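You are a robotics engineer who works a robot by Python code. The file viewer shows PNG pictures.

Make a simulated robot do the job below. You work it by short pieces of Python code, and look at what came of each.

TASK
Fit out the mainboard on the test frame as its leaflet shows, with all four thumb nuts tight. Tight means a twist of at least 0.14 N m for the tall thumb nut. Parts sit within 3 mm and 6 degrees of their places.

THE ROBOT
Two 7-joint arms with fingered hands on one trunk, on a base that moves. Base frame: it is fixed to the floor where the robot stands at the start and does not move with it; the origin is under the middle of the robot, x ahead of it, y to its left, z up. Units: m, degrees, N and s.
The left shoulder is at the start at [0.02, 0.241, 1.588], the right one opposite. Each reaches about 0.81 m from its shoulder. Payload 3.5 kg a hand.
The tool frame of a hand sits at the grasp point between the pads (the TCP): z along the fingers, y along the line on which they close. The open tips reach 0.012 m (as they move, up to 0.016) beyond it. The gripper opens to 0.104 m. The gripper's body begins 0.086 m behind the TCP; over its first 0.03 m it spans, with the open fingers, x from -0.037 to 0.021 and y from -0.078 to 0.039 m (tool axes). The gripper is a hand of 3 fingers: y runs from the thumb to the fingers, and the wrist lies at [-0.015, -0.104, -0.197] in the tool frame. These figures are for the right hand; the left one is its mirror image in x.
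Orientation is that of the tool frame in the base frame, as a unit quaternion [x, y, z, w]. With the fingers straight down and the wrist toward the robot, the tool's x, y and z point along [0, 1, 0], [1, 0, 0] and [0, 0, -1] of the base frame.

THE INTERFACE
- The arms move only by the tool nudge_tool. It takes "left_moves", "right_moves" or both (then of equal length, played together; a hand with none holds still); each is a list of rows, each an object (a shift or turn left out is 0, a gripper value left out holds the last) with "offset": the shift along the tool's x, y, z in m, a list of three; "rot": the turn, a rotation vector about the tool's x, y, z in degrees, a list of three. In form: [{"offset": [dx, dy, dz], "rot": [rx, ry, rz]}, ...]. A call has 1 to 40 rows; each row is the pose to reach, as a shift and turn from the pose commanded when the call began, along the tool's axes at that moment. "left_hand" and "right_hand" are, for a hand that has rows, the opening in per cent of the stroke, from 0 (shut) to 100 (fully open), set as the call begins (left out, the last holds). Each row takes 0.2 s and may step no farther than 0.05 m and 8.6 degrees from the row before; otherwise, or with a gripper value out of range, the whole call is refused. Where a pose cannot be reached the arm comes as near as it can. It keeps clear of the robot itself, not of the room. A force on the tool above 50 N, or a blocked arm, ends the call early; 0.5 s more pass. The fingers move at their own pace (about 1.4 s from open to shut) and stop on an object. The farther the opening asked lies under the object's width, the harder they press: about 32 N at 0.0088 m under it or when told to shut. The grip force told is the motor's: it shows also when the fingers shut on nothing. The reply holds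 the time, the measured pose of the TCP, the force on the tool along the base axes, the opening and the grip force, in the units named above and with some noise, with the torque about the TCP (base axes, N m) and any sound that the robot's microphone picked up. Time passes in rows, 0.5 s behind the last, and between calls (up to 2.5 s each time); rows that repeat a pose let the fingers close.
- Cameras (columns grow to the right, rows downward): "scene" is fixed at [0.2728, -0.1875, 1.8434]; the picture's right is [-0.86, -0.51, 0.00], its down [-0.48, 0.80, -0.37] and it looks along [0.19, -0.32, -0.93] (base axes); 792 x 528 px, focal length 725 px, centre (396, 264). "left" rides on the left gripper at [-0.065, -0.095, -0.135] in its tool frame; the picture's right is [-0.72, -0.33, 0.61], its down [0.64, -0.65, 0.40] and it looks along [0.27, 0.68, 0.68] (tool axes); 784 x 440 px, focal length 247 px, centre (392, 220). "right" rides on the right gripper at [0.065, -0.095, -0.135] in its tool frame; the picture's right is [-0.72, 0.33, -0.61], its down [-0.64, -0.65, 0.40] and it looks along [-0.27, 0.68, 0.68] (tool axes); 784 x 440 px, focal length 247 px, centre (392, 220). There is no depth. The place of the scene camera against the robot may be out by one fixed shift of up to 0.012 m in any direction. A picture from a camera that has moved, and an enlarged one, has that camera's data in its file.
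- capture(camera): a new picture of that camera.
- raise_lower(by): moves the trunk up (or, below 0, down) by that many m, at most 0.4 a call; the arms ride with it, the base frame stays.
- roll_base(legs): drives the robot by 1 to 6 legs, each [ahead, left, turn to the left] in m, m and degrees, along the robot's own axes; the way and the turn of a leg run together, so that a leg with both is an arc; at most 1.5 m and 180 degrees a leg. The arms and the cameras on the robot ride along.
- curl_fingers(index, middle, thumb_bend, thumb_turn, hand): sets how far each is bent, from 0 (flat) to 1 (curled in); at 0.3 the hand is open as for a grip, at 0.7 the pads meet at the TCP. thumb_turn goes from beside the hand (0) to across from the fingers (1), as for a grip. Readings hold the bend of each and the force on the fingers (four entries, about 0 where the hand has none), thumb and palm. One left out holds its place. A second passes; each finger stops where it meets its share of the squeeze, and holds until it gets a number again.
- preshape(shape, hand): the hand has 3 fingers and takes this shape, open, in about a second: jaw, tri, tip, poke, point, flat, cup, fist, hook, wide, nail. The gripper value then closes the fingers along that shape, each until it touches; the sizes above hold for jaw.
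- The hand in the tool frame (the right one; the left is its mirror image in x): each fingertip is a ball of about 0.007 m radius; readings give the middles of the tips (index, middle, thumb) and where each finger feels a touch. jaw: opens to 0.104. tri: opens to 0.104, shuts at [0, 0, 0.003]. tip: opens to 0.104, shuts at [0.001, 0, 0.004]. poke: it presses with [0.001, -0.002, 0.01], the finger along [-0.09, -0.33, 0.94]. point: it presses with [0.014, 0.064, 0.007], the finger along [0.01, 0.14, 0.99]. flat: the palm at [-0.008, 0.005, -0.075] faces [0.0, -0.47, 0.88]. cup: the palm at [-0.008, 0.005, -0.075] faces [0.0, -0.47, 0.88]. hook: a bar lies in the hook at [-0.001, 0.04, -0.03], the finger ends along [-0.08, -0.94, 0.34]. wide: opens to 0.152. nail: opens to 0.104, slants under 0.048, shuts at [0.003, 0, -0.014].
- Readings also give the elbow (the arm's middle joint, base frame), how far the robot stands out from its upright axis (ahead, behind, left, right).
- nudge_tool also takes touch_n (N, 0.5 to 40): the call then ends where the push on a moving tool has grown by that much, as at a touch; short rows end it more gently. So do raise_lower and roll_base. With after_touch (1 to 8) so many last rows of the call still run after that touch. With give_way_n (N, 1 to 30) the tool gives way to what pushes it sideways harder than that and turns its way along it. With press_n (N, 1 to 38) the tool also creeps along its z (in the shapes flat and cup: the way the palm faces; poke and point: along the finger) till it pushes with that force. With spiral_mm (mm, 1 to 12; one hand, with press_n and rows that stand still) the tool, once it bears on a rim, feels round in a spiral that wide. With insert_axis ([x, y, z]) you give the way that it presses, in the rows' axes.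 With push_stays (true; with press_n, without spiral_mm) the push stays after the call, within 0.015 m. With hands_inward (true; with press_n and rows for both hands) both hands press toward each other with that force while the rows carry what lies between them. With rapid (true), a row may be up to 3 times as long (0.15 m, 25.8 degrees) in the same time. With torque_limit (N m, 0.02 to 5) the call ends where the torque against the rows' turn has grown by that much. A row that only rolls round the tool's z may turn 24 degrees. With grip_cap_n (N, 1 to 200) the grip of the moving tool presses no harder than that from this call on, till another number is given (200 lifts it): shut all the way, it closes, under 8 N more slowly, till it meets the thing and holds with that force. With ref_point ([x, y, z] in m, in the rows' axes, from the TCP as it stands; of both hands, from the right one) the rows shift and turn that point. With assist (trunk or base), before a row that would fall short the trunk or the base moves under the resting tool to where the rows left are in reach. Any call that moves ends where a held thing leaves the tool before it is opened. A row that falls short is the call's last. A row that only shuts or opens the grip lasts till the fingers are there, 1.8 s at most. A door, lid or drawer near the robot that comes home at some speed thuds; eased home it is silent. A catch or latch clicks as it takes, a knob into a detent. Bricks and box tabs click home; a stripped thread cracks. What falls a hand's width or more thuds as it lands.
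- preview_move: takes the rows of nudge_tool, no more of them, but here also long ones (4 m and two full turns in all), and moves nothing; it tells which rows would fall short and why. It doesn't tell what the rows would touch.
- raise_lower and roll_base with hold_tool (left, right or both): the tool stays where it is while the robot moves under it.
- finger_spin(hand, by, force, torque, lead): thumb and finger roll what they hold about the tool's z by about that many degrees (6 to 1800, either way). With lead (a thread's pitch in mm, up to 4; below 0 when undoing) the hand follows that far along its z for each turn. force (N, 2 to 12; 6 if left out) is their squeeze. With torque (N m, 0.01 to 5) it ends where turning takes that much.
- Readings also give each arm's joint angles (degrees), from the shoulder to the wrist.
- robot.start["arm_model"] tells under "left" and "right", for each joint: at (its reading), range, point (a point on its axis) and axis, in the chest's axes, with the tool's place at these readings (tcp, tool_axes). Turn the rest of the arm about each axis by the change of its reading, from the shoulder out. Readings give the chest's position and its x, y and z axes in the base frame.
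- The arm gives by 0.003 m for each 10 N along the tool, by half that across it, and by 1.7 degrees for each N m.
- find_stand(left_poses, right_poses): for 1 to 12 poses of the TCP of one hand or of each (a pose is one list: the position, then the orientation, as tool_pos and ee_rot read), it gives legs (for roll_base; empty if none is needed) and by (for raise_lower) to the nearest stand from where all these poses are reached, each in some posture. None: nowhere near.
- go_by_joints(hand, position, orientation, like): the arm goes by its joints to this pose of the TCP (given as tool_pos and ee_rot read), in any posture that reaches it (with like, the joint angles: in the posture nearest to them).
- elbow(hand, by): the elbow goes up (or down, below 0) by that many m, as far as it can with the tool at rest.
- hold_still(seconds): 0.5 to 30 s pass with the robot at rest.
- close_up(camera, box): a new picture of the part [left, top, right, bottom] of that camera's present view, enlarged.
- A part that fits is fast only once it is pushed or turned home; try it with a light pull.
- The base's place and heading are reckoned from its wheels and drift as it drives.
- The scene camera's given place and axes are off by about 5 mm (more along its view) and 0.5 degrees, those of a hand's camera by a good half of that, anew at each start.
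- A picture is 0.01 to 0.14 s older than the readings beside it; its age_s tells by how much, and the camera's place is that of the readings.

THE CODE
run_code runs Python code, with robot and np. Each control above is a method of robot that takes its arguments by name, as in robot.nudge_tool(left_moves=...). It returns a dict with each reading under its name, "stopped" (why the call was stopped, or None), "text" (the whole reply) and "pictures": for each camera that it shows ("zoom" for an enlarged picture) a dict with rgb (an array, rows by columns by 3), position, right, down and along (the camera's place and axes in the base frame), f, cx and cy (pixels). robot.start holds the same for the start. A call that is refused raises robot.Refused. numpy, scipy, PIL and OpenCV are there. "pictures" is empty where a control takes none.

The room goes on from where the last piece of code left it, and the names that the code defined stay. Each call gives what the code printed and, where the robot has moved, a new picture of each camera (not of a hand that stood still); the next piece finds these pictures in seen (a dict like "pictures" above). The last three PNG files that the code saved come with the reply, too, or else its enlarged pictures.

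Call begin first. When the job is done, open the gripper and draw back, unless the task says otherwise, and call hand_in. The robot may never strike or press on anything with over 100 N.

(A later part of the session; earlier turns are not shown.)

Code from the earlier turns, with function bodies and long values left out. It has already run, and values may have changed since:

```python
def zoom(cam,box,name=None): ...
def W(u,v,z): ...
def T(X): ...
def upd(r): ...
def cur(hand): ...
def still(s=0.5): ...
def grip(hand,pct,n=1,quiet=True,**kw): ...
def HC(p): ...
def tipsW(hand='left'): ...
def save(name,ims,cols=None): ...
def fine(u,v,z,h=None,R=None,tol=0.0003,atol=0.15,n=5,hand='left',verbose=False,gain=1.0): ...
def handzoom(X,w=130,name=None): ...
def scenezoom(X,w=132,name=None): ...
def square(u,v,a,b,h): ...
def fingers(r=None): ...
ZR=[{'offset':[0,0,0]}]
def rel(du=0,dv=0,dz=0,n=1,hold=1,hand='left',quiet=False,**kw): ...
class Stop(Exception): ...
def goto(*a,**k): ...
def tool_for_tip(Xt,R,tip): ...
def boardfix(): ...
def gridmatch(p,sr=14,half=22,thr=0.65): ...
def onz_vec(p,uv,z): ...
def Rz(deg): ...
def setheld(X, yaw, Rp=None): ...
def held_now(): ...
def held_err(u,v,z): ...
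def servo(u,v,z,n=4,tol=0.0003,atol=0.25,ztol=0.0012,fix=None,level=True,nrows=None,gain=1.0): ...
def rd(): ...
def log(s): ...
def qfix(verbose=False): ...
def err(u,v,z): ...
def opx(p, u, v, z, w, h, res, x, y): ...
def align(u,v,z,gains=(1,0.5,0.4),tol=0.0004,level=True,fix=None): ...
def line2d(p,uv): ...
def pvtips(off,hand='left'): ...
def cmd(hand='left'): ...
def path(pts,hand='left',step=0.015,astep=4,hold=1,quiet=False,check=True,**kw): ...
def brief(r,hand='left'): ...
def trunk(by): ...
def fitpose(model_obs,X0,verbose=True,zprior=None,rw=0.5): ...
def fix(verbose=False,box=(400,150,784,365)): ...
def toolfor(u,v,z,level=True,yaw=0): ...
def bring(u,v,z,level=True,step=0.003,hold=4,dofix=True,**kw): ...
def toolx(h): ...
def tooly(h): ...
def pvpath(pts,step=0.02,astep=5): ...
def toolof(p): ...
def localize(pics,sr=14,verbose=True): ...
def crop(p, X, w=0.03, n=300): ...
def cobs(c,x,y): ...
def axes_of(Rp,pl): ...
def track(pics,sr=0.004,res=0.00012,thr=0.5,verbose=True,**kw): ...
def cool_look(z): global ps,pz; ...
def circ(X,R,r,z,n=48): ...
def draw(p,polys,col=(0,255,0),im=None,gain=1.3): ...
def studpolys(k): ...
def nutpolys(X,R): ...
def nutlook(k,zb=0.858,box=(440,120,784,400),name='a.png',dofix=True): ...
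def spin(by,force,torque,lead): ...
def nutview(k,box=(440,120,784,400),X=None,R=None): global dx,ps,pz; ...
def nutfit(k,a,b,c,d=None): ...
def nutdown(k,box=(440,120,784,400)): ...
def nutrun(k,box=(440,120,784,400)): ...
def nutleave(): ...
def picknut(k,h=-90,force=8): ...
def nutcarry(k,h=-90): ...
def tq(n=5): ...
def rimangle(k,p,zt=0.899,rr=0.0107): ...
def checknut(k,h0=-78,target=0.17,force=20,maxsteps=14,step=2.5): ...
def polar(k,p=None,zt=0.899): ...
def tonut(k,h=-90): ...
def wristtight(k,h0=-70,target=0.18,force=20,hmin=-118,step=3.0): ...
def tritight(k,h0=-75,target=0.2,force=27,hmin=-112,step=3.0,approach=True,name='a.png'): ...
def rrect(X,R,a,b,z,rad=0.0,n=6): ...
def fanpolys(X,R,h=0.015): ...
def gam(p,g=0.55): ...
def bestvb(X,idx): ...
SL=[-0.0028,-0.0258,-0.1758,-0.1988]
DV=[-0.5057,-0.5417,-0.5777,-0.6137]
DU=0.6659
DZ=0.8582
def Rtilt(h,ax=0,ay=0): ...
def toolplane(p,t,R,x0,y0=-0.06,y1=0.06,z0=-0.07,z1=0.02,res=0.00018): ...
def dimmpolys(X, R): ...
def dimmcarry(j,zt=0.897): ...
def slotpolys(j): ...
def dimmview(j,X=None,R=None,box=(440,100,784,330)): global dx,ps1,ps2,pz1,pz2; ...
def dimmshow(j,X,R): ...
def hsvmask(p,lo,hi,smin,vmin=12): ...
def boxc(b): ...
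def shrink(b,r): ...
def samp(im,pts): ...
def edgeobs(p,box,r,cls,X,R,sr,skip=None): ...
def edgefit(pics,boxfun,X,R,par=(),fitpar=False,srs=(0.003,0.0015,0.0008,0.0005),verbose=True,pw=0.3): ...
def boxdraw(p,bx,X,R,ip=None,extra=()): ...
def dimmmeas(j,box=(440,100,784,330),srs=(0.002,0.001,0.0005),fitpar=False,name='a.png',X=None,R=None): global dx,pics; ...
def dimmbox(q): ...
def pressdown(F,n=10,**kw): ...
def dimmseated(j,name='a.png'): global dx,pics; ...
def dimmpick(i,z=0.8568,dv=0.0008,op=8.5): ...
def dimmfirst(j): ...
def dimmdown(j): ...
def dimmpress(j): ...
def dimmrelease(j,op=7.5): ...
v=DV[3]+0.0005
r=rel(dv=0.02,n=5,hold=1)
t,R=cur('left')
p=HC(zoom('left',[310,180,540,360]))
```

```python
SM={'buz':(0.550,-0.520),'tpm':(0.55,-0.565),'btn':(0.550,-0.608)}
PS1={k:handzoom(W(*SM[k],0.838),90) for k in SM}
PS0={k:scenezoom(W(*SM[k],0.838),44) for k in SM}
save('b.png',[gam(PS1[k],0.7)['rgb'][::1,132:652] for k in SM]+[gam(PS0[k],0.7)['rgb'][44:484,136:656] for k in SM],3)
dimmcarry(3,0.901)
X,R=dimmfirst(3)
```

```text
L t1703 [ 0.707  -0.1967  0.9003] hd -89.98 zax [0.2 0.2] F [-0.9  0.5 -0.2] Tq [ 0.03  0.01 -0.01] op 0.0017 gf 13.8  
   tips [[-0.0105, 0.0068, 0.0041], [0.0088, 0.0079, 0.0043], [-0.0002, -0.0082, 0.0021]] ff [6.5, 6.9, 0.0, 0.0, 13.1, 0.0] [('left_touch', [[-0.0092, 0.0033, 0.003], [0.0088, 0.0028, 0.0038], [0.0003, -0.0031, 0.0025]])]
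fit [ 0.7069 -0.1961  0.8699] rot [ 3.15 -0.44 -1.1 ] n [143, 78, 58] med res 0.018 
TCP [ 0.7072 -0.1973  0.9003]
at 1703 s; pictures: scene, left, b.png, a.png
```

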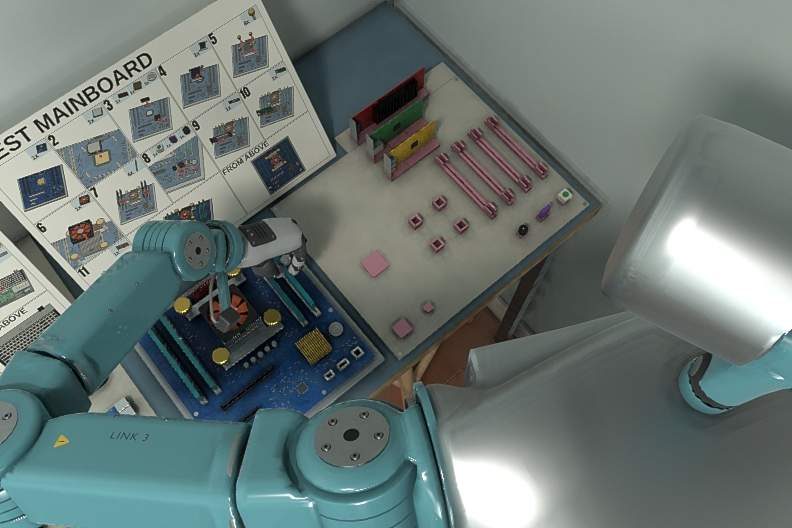

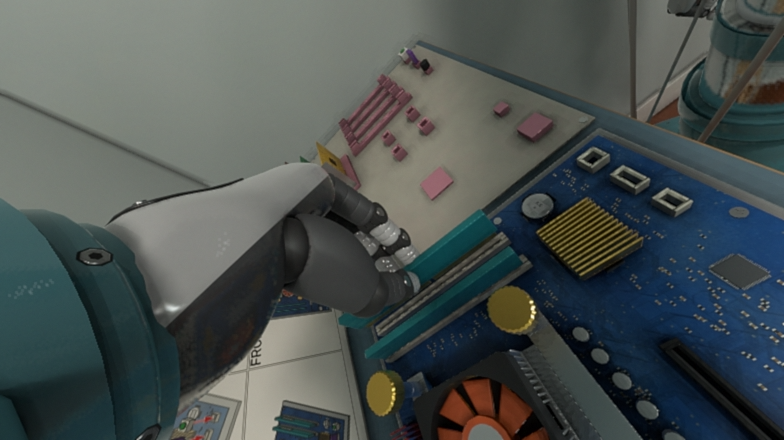

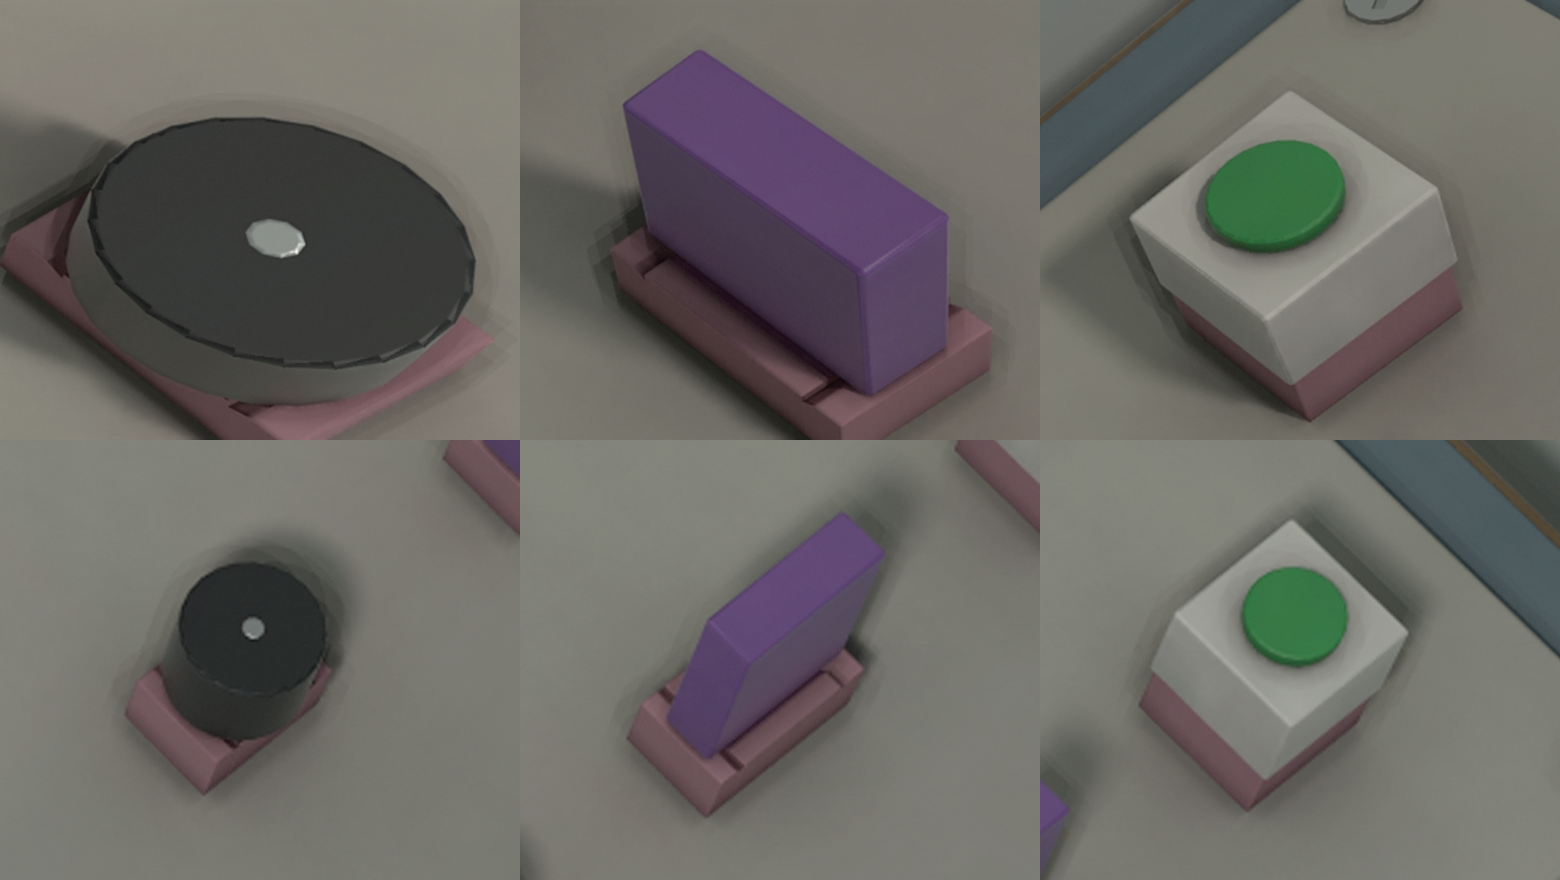

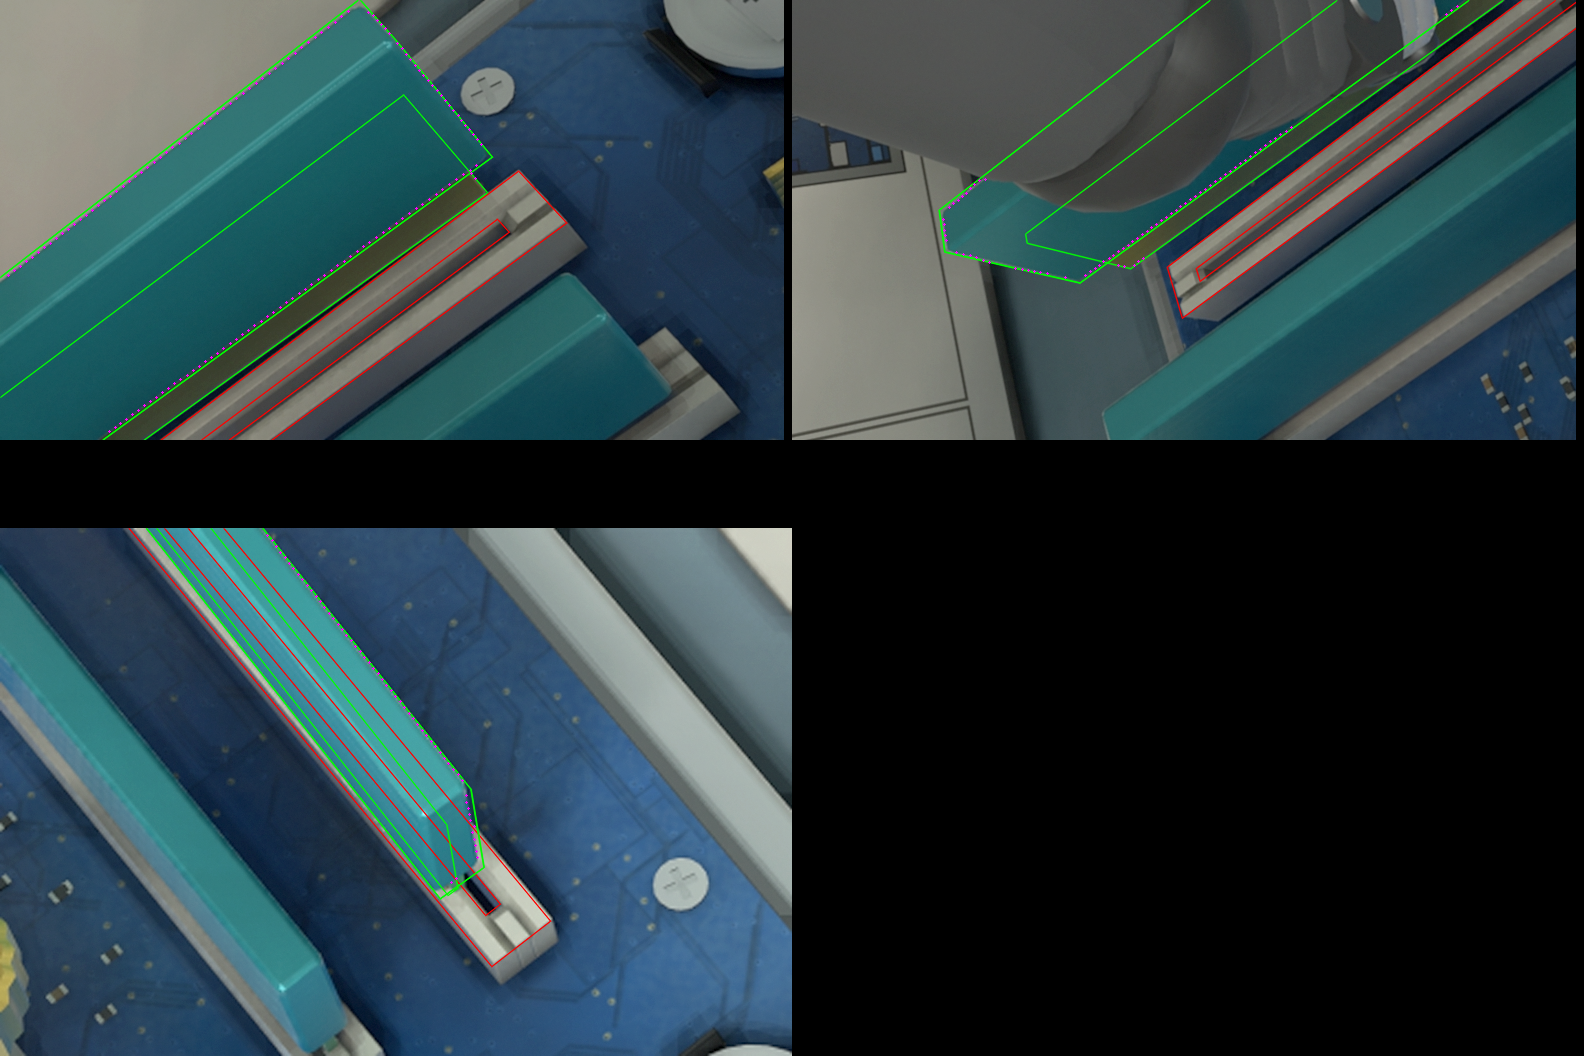

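```python
SL[3]=-0.1990
e,ea=dimmdown(3)
```

```text
fit [ 0.7074 -0.1981  0.8573] rot [ 0.71  1.57 -0.89] n [143, 48, 58] med res 0.023 
  err mm [ 0.9  -0.88 -0.83] deg [-0.71 -1.57  0.89]
fit [ 0.7087 -0.199   0.8569] rot [-0.35  0.19  0.63] n [181, 57, 57] med res 0.032 
  err mm [-0.45 -0.03 -0.43] deg [ 0.35 -0.19 -0.63]
fit [ 0.7086 -0.1992  0.8569] rot [-0.05 -0.19  0.19] n [183, 56, 54] med res 0.035 
  err mm [-0.31  0.18 -0.4 ] deg [ 0.05  0.19 -0.19]
L t1710 [ 0.7089 -0.2     0.8816] hd -88.65 zax [ 1.5 -3.4] F [-0.8 -1.   0.1] Tq [-0.02 -0.04 -0.01] op 0.0022 gf 13.9 TOUCH stopped in row 8 ( 
L t1711 [ 0.7088 -0.2     0.8816] hd -88.65 zax [ 1.5 -3.4] F [0.4 0.1 0.7] Tq [-0.01 -0.01 -0.03] op 0.0022 gf 14.3  
   tips [[-0.0089, 0.0072, 0.0044], [0.0088, 0.0079, 0.0043], [-0.0002, -0.0082, 0.0021]] ff [6.0, 7.2, 0.0, 0.0, 13.3, 0.0] [('left_touch', [[-0.009, 0.0037, 0.0034], [0.0094, 0.0036, 0.0045], [-0.0004, -0.0026, 0.0025]])]
fit [ 0.7098 -0.1994  0.8521] rot [ 1.22 -1.82  0.37] n [179, 116, 49] med res 0.033 
  err mm [-1.51  0.43  0.34] deg [-1.22  1.82 -0.37]
at 1711 s; pictures: scene, left, a.png
```

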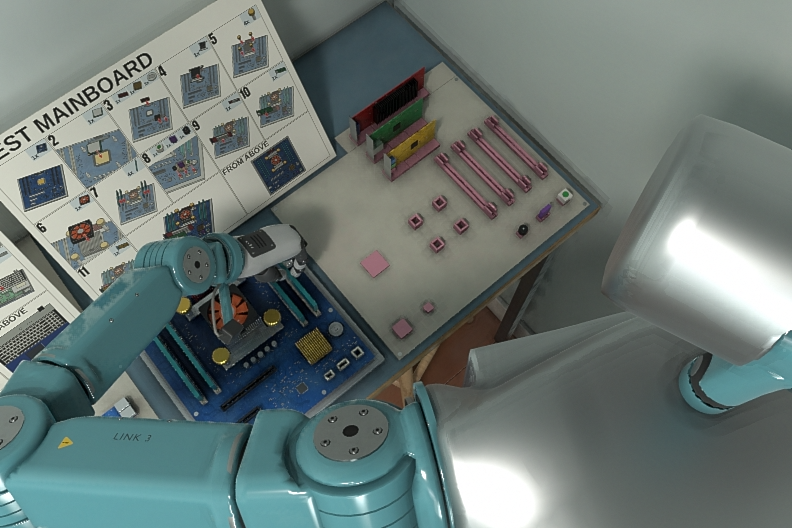

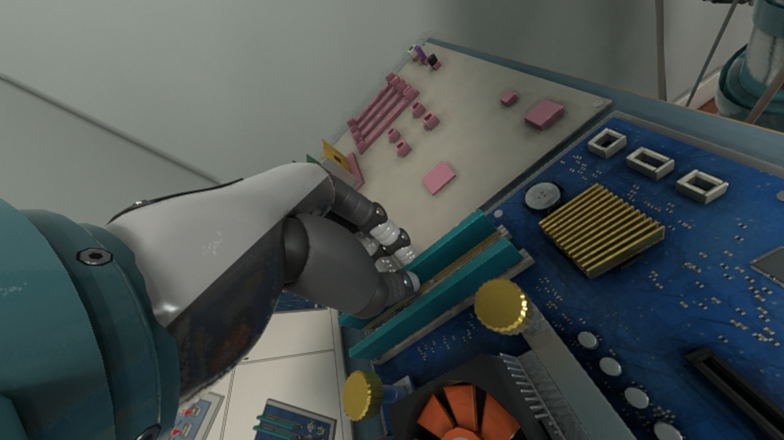

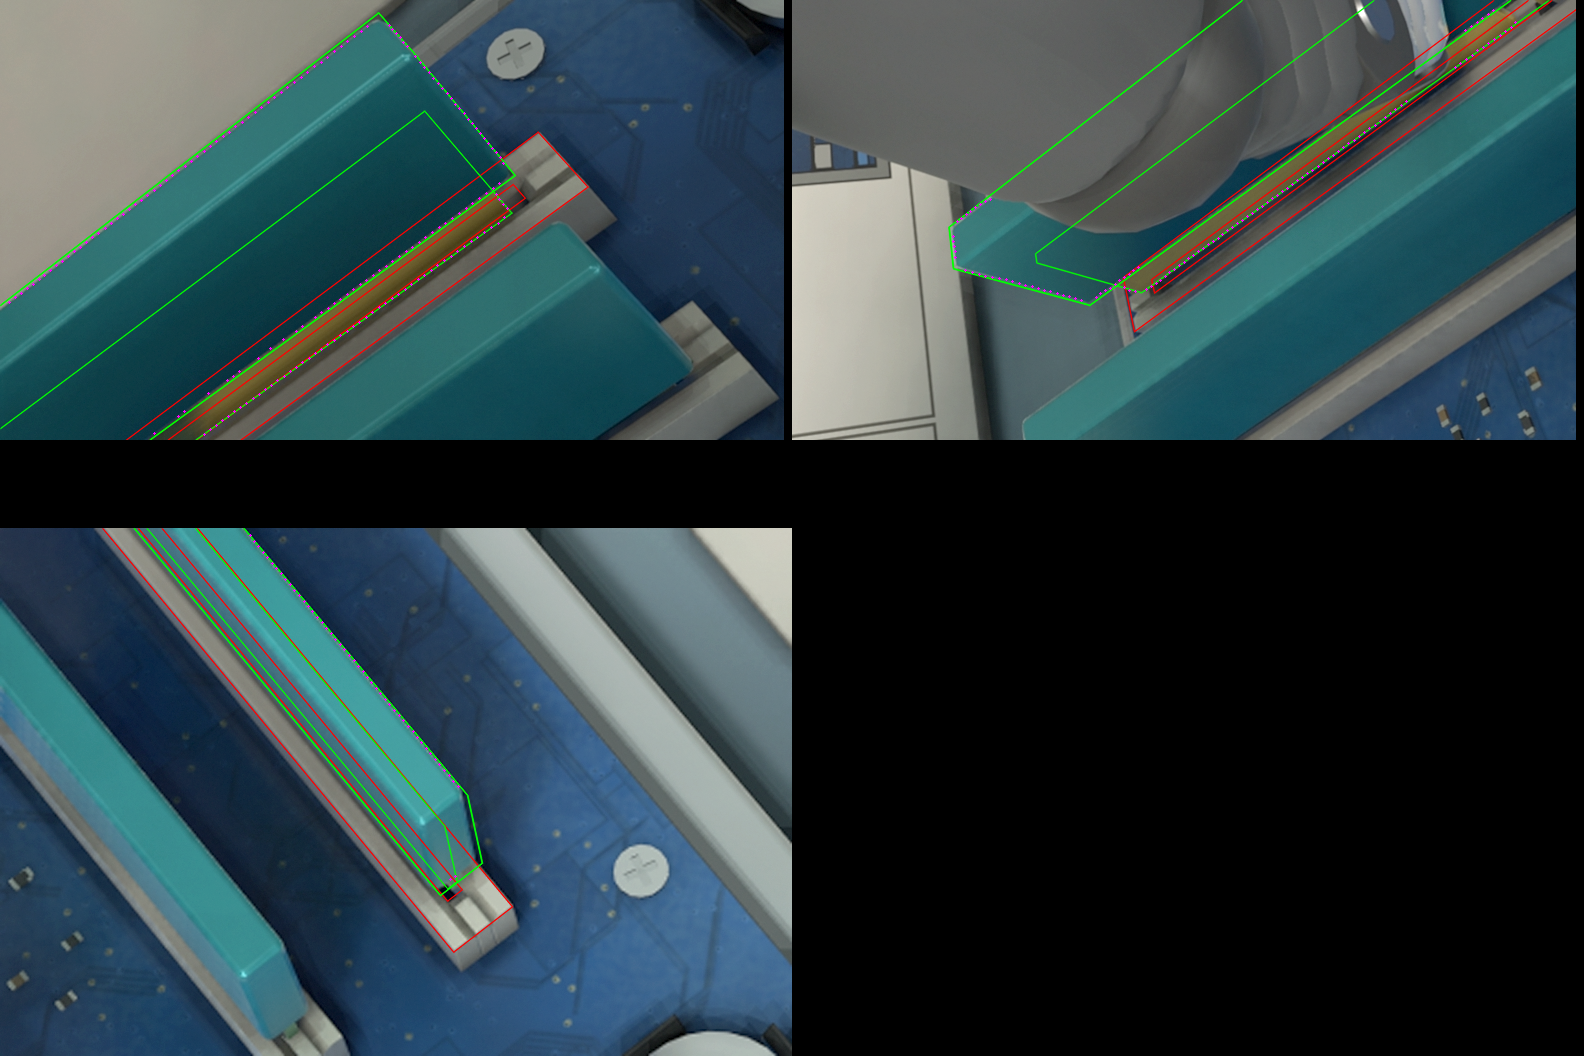

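```python
r=rel(dz=0.003,n=2,hold=2)
X,R=dimmmeas(3)
e,ea=dimmdown(3)
```

```text
L t1712 [ 0.7084 -0.1997  0.8833] hd -88.65 zax [ 1.5 -3.4] F [-1.7 -0.  -2.7] Tq [ 0.03 -0.02  0.  ] op 0.0022 gf 14.4  
fit [ 0.7097 -0.1989  0.8531] rot [ 1.54 -3.51  0.66] n [185, 70, 57] med res 0.026 
fit [ 0.7079 -0.1992  0.8558] rot [0.2  1.71 0.28] n [183, 113, 60] med res 0.037 
  err mm [0.41 0.22 0.69] deg [-0.2  -1.71 -0.28]
fit [ 0.709  -0.1999  0.8569] rot [ 0.24 -0.13  0.22] n [186, 69, 61] med res 0.038 
  err mm [-0.71  0.94 -0.39] deg [-0.24  0.13 -0.22]
fit [ 0.7089 -0.1987  0.8567] rot [-0.14 -0.18  0.29] n [183, 56, 58] med res 0.030 
  err mm [-0.55 -0.29 -0.19] deg [ 0.14  0.18 -0.29]
L t1718 [ 0.7082 -0.1993  0.8825] hd -89.30 zax [-0.  -5.2] F [-0.3  0.4  0.5] Tq [-0.03  0.01 -0.03] op 0.0022 gf 14.0 TOUCH stopped in row 8 ( 
L t1718 [ 0.7081 -0.1993  0.8824] hd -89.30 zax [-0.  -5.2] F [-0.3  0.5  0.9] Tq [-0.02 -0.01  0.  ] op 0.0024 gf 14.9  
   tips [[-0.0079, 0.0067, 0.0048], [0.0081, 0.0075, 0.0046], [-0.0002, -0.0082, 0.0021]] ff [6.5, 6.7, 0.0, 0.0, 13.6, 0.0] [('left_touch', [[-0.0076, 0.0027, 0.0033], [0.0082, 0.0021, 0.0028], [0.0001, -0.0034, 0.0029]])]
fit [ 0.709  -0.1993  0.8528] rot [0.35 0.14 0.17] n [177, 118, 53] med res 0.026 
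  err mm [-0.69  0.33 -0.42] deg [-0.35 -0.14 -0.17]
at 1718 s; pictures: scene, a.png
```

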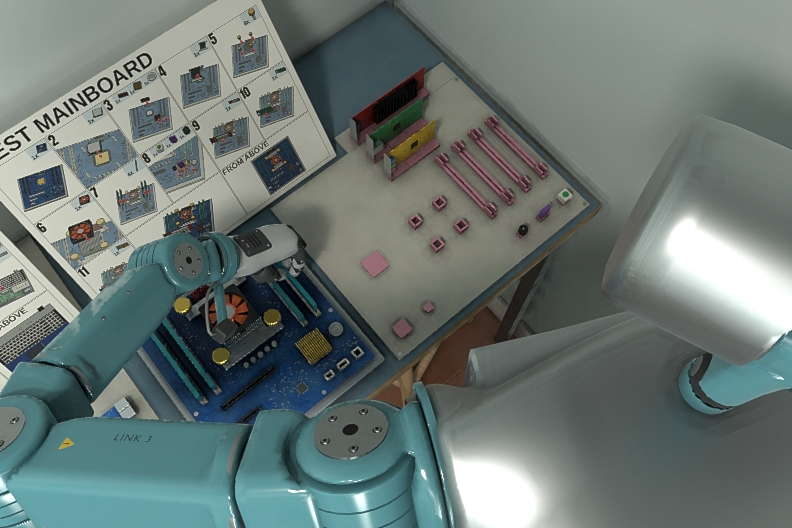

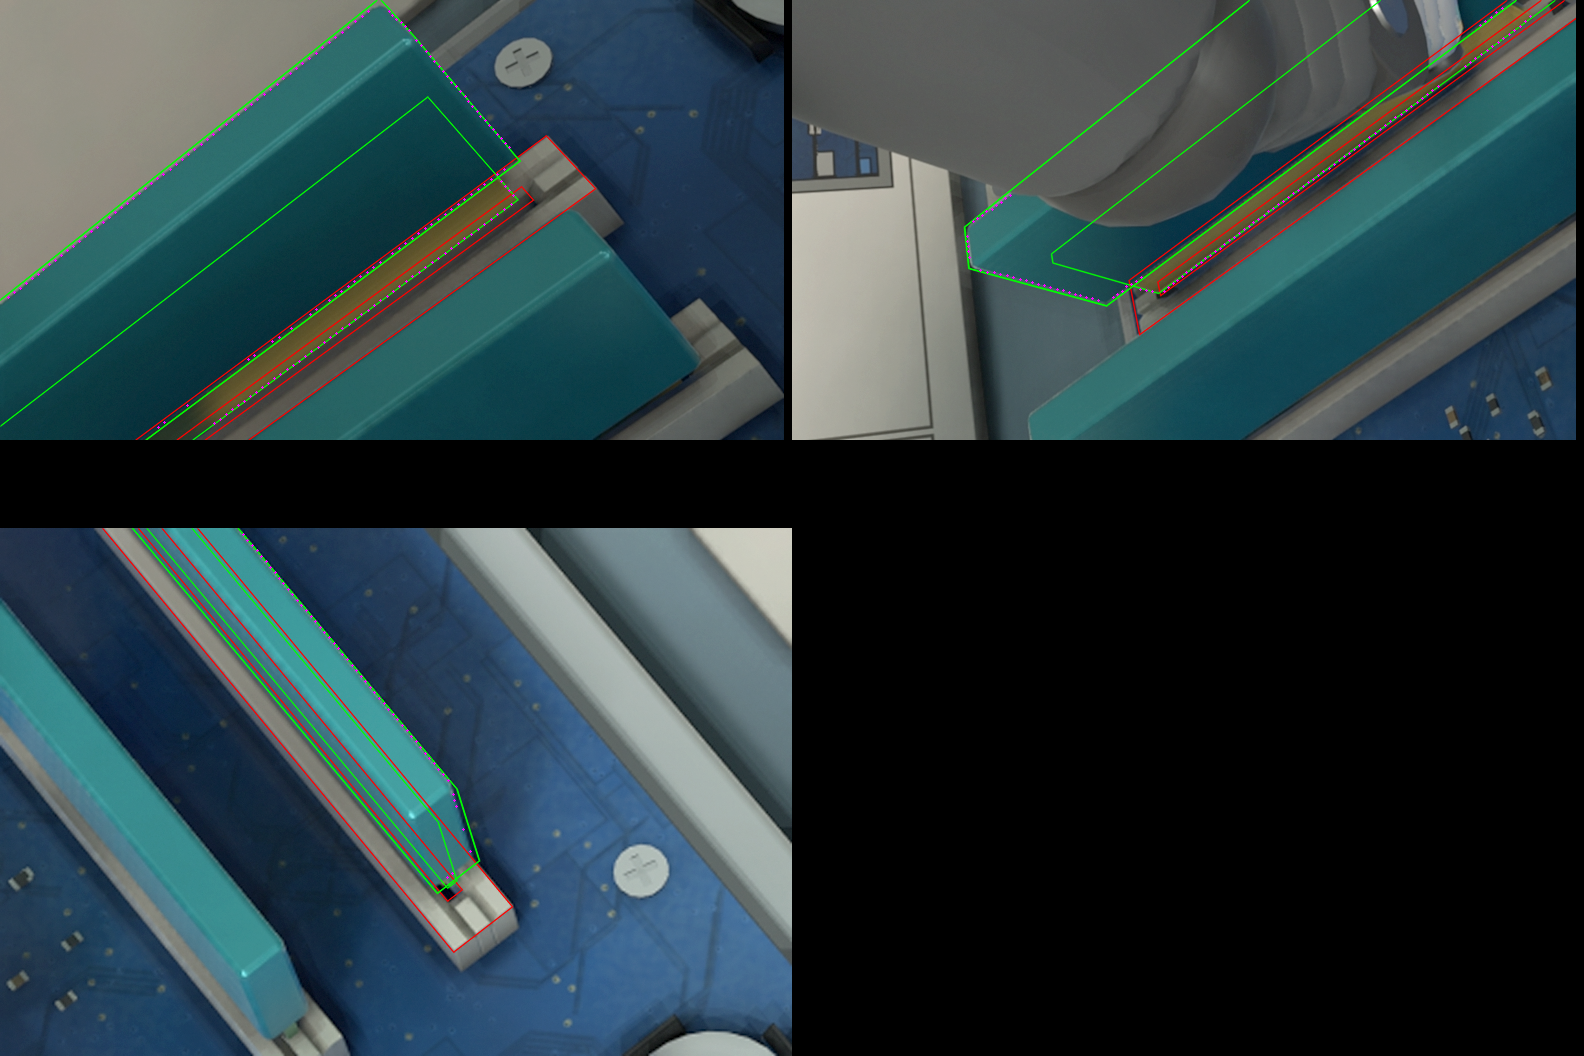

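```python
SU=0.7085
r=rel(du=-0.0005,n=1,hold=1)
print(dimmpress(3))
```

```text
L t1718 [ 0.7095 -0.1991  0.8835] hd -89.30 zax [-0.  -5.2] F [ 1.1 -0.1  0.3] Tq [ 0.01 -0.02  0.03] op 0.0024 gf 13.6  
L t1720 [ 0.7099 -0.1978  0.8809] hd -89.30 zax [-0.  -5.2] F [ 0.5 -0.2  6.5] Tq [ 0.04 -0.06 -0.03] op 0.0024 gf 13.9  
   tips [[-0.0091, 0.0068, 0.0039], [0.0075, 0.0059, 0.0035], [-0.0002, -0.0082, 0.0021]] ff [6.7, 7.2, 0.0, 0.1, 14.2, 0.1] [('left_touch', [[-0.0089, 0.0038, 0.003], [0.0074, 0.003, 0.0043], [0.0002, -0.0029, 0.0022]])]
fit [ 0.7088 -0.1992  0.852 ] rot [0.23 0.1  0.17] n [171, 116, 61] med res 0.047 
  err mm [-0.27  0.22 -4.61] deg [-0.23 -0.1  -0.17]
L t1722 [ 0.7095 -0.1979  0.8808] hd -89.30 zax [-0.  -5.2] F [0.6 0.5 5.4] Tq [-0.   -0.02  0.05] op 0.0021 gf 20.9  
L t1724 [ 0.7095 -0.1983  0.8789] hd -89.65 zax [-0.3 -5.4] F [-1.7  0.9 12.7] Tq [-0.01  0.02  0.01] op 0.0017 gf 20.9  
   tips [[-0.0073, 0.0082, 0.0039], [0.01, 0.0071, 0.0043], [0.0007, -0.0077, 0.0016]] ff [10.6, 10.1, 0.1, 0.0, 20.8, 0.1] [('left_touch', [[-0.0068, 0.0032, 0.0044], [0.0104, 0.0027, 0.0022], [0.0017, -0.0031, 0.0026]])]
fit [ 0.7087 -0.1991  0.8506] rot [ 1.33 -0.28  0.1 ] n [163, 115, 62] med res 0.026 
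  err mm [-0.19  0.08 -3.21] deg [-1.33  0.28 -0.1 ]
L t1726 [ 0.7094 -0.198   0.8789] hd -89.66 zax [-0.  -5.5] F [-0.9 -1.5 12.2] Tq [-0.03  0.01 -0.01] op 0.0017 gf 21.1  
L t1728 [ 0.709  -0.1988  0.8789] hd -89.65 zax [-0.1 -5.6] F [ 1.6  0.5 18.1] Tq [-0.04 -0.01  0.  ] op 0.0024 gf 21.6  
   tips [[-0.008, 0.0068, 0.0044], [0.007, 0.0071, 0.0033], [-0.0009, -0.0059, 0.0018]] ff [11.1, 13.7, 0.0, 0.0, 24.3, 0.1] [('left_touch', [[-0.0081, 0.0034, 0.0031], [0.0073, 0.003, 0.0026], [-0.0002, -0.0031, 0.0021]])]
fit [ 0.7086 -0.1993  0.8497] rot [-0.15 -0.02  0.19] n [158, 105, 61] med res 0.038 
  err mm [-0.11  0.34 -2.28] deg [ 0.15  0.02 -0.19]
L t1729 [ 0.709  -0.1986  0.8785] hd -89.54 zax [-0.1 -5.7] F [ 1.  -0.8 18.9] Tq [-0.04 -0.    0.01] op 0.0025 gf 21.1  
L t1731 [ 0.7095 -0.1988  0.8752] hd -89.65 zax [-0.1 -5.7] F [ 1.   0.4 21.9] Tq [-0.03  0.01  0.03] op 0.0026 gf 20.9  ['heard: snap']
   tips [[-0.008, 0.0068, 0.0044], [0.007, 0.0083, 0.0032], [-0.0009, -0.0059, 0.0018]] ff [11.3, 14.1, 0.0, 0.0, 25.6, 0.0] [('left_touch', [[-0.0079, 0.003, 0.0036], [0.0074, 0.0027, 0.0036], [-0.0005, -0.0023, 0.0019]])]
fit [ 0.7086 -0.2018  0.8467] rot [-4.96 -0.28  0.33] n [136, 27, 50] med res 0.021 
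  err mm [-0.08  2.82  0.65] deg [ 4.96  0.28 -0.33]
True
at 1731 s; pictures: scene, left, a.png
```

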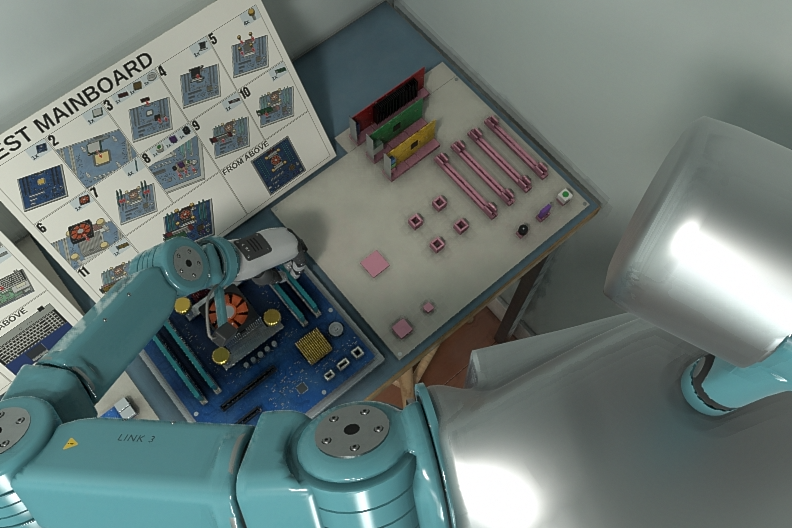

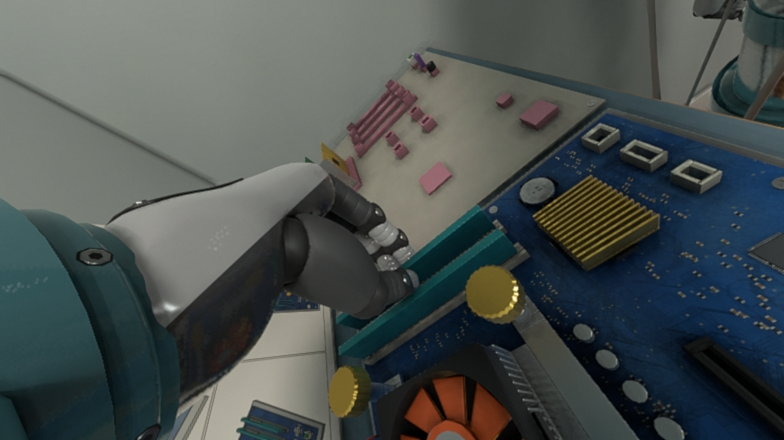

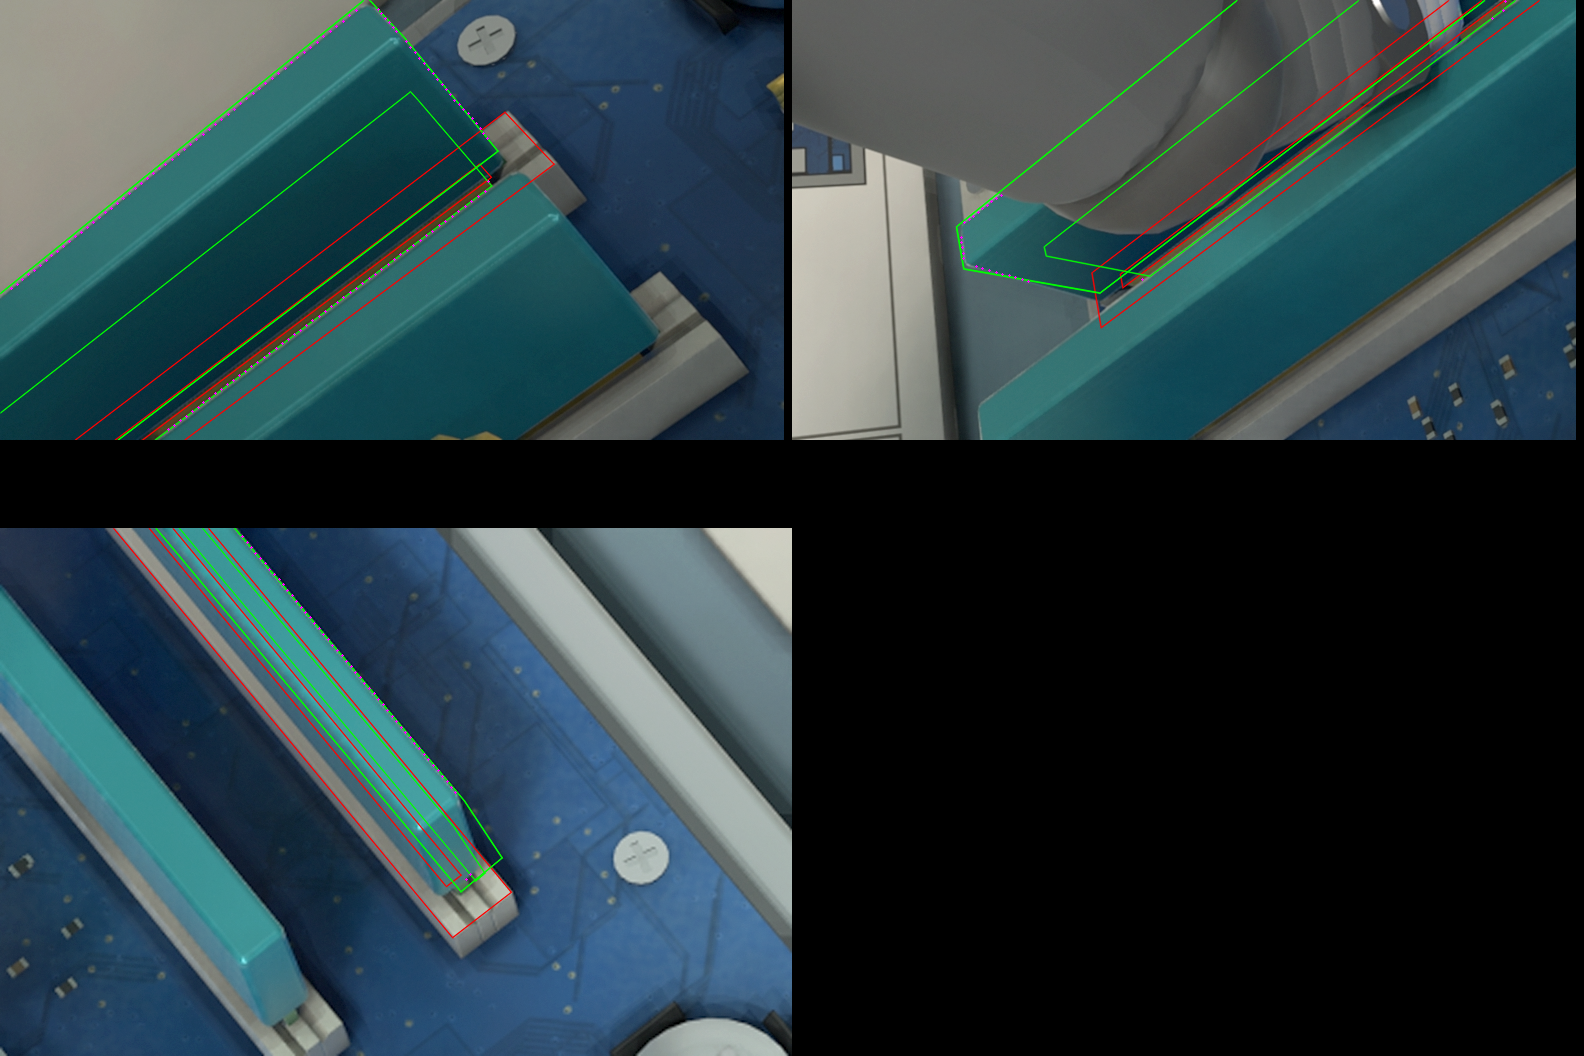

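```python
print('cmd',T(cmd()[0]))
r=rel(dz=0.005,dv=-0.001,n=2,hold=1)
r=grip('left',7.5,n=4,quiet=False);fingers()
r=rel(dz=0.035,dv=-0.001,n=9,hold=2,touch_n=5);fingers()
dimmseated(2,'b.png');dimmseated(3)
```

```text
cmd [ 0.7082 -0.1957  0.8625]
L t1732 [ 0.7095 -0.1991  0.8756] hd -89.66 zax [-0.  -5.5] F [ 0.5 -0.6 14.7] Tq [ 0.01 -0.01  0.01] op 0.0026 gf 21.3  
L t1734 [ 0.7093 -0.1987  0.8751] hd -89.66 zax [ 0.1 -5.4] F [ 0.  -0.4  1.6] Tq [ 0.04 -0.01 -0.02] op 0.0079 gf 0.1  
   tips [[-0.0086, 0.0105, 0.0036], [0.0065, 0.011, 0.0034], [0.0003, -0.01, 0.0023]] ff [0.0, 0.1, 0.0, 0.0, 2.0, 0.0] [('left_touch', [None, None, [0.0008, -0.0173, -0.0015]])]
L t1736 [ 0.7084 -0.1983  0.9015] hd -89.66 zax [ 0.1 -5.4] F [-0.6  0.8  0.2] Tq [-0.02  0.03  0.01] op 0.0067 gf 0.0  
   tips [[-0.0086, 0.0112, 0.0039], [0.0098, 0.0112, 0.0032], [-0.0007, -0.0123, 0.0027]] ff [0.0, 0.1, 0.0, 0.0, 0.0, 0.0] []
fit [ 0.7087 -0.1761  0.8467] rot [-2.34 -0.25  0.21] n [138, 148, 53] med res 0.028 
fit [ 0.7086 -0.1993  0.8466] rot [-0.84 -0.18  0.18] n [108, 32, 53] med res 0.024
at 1736 s; pictures: scene, left, b.png, a.png
```

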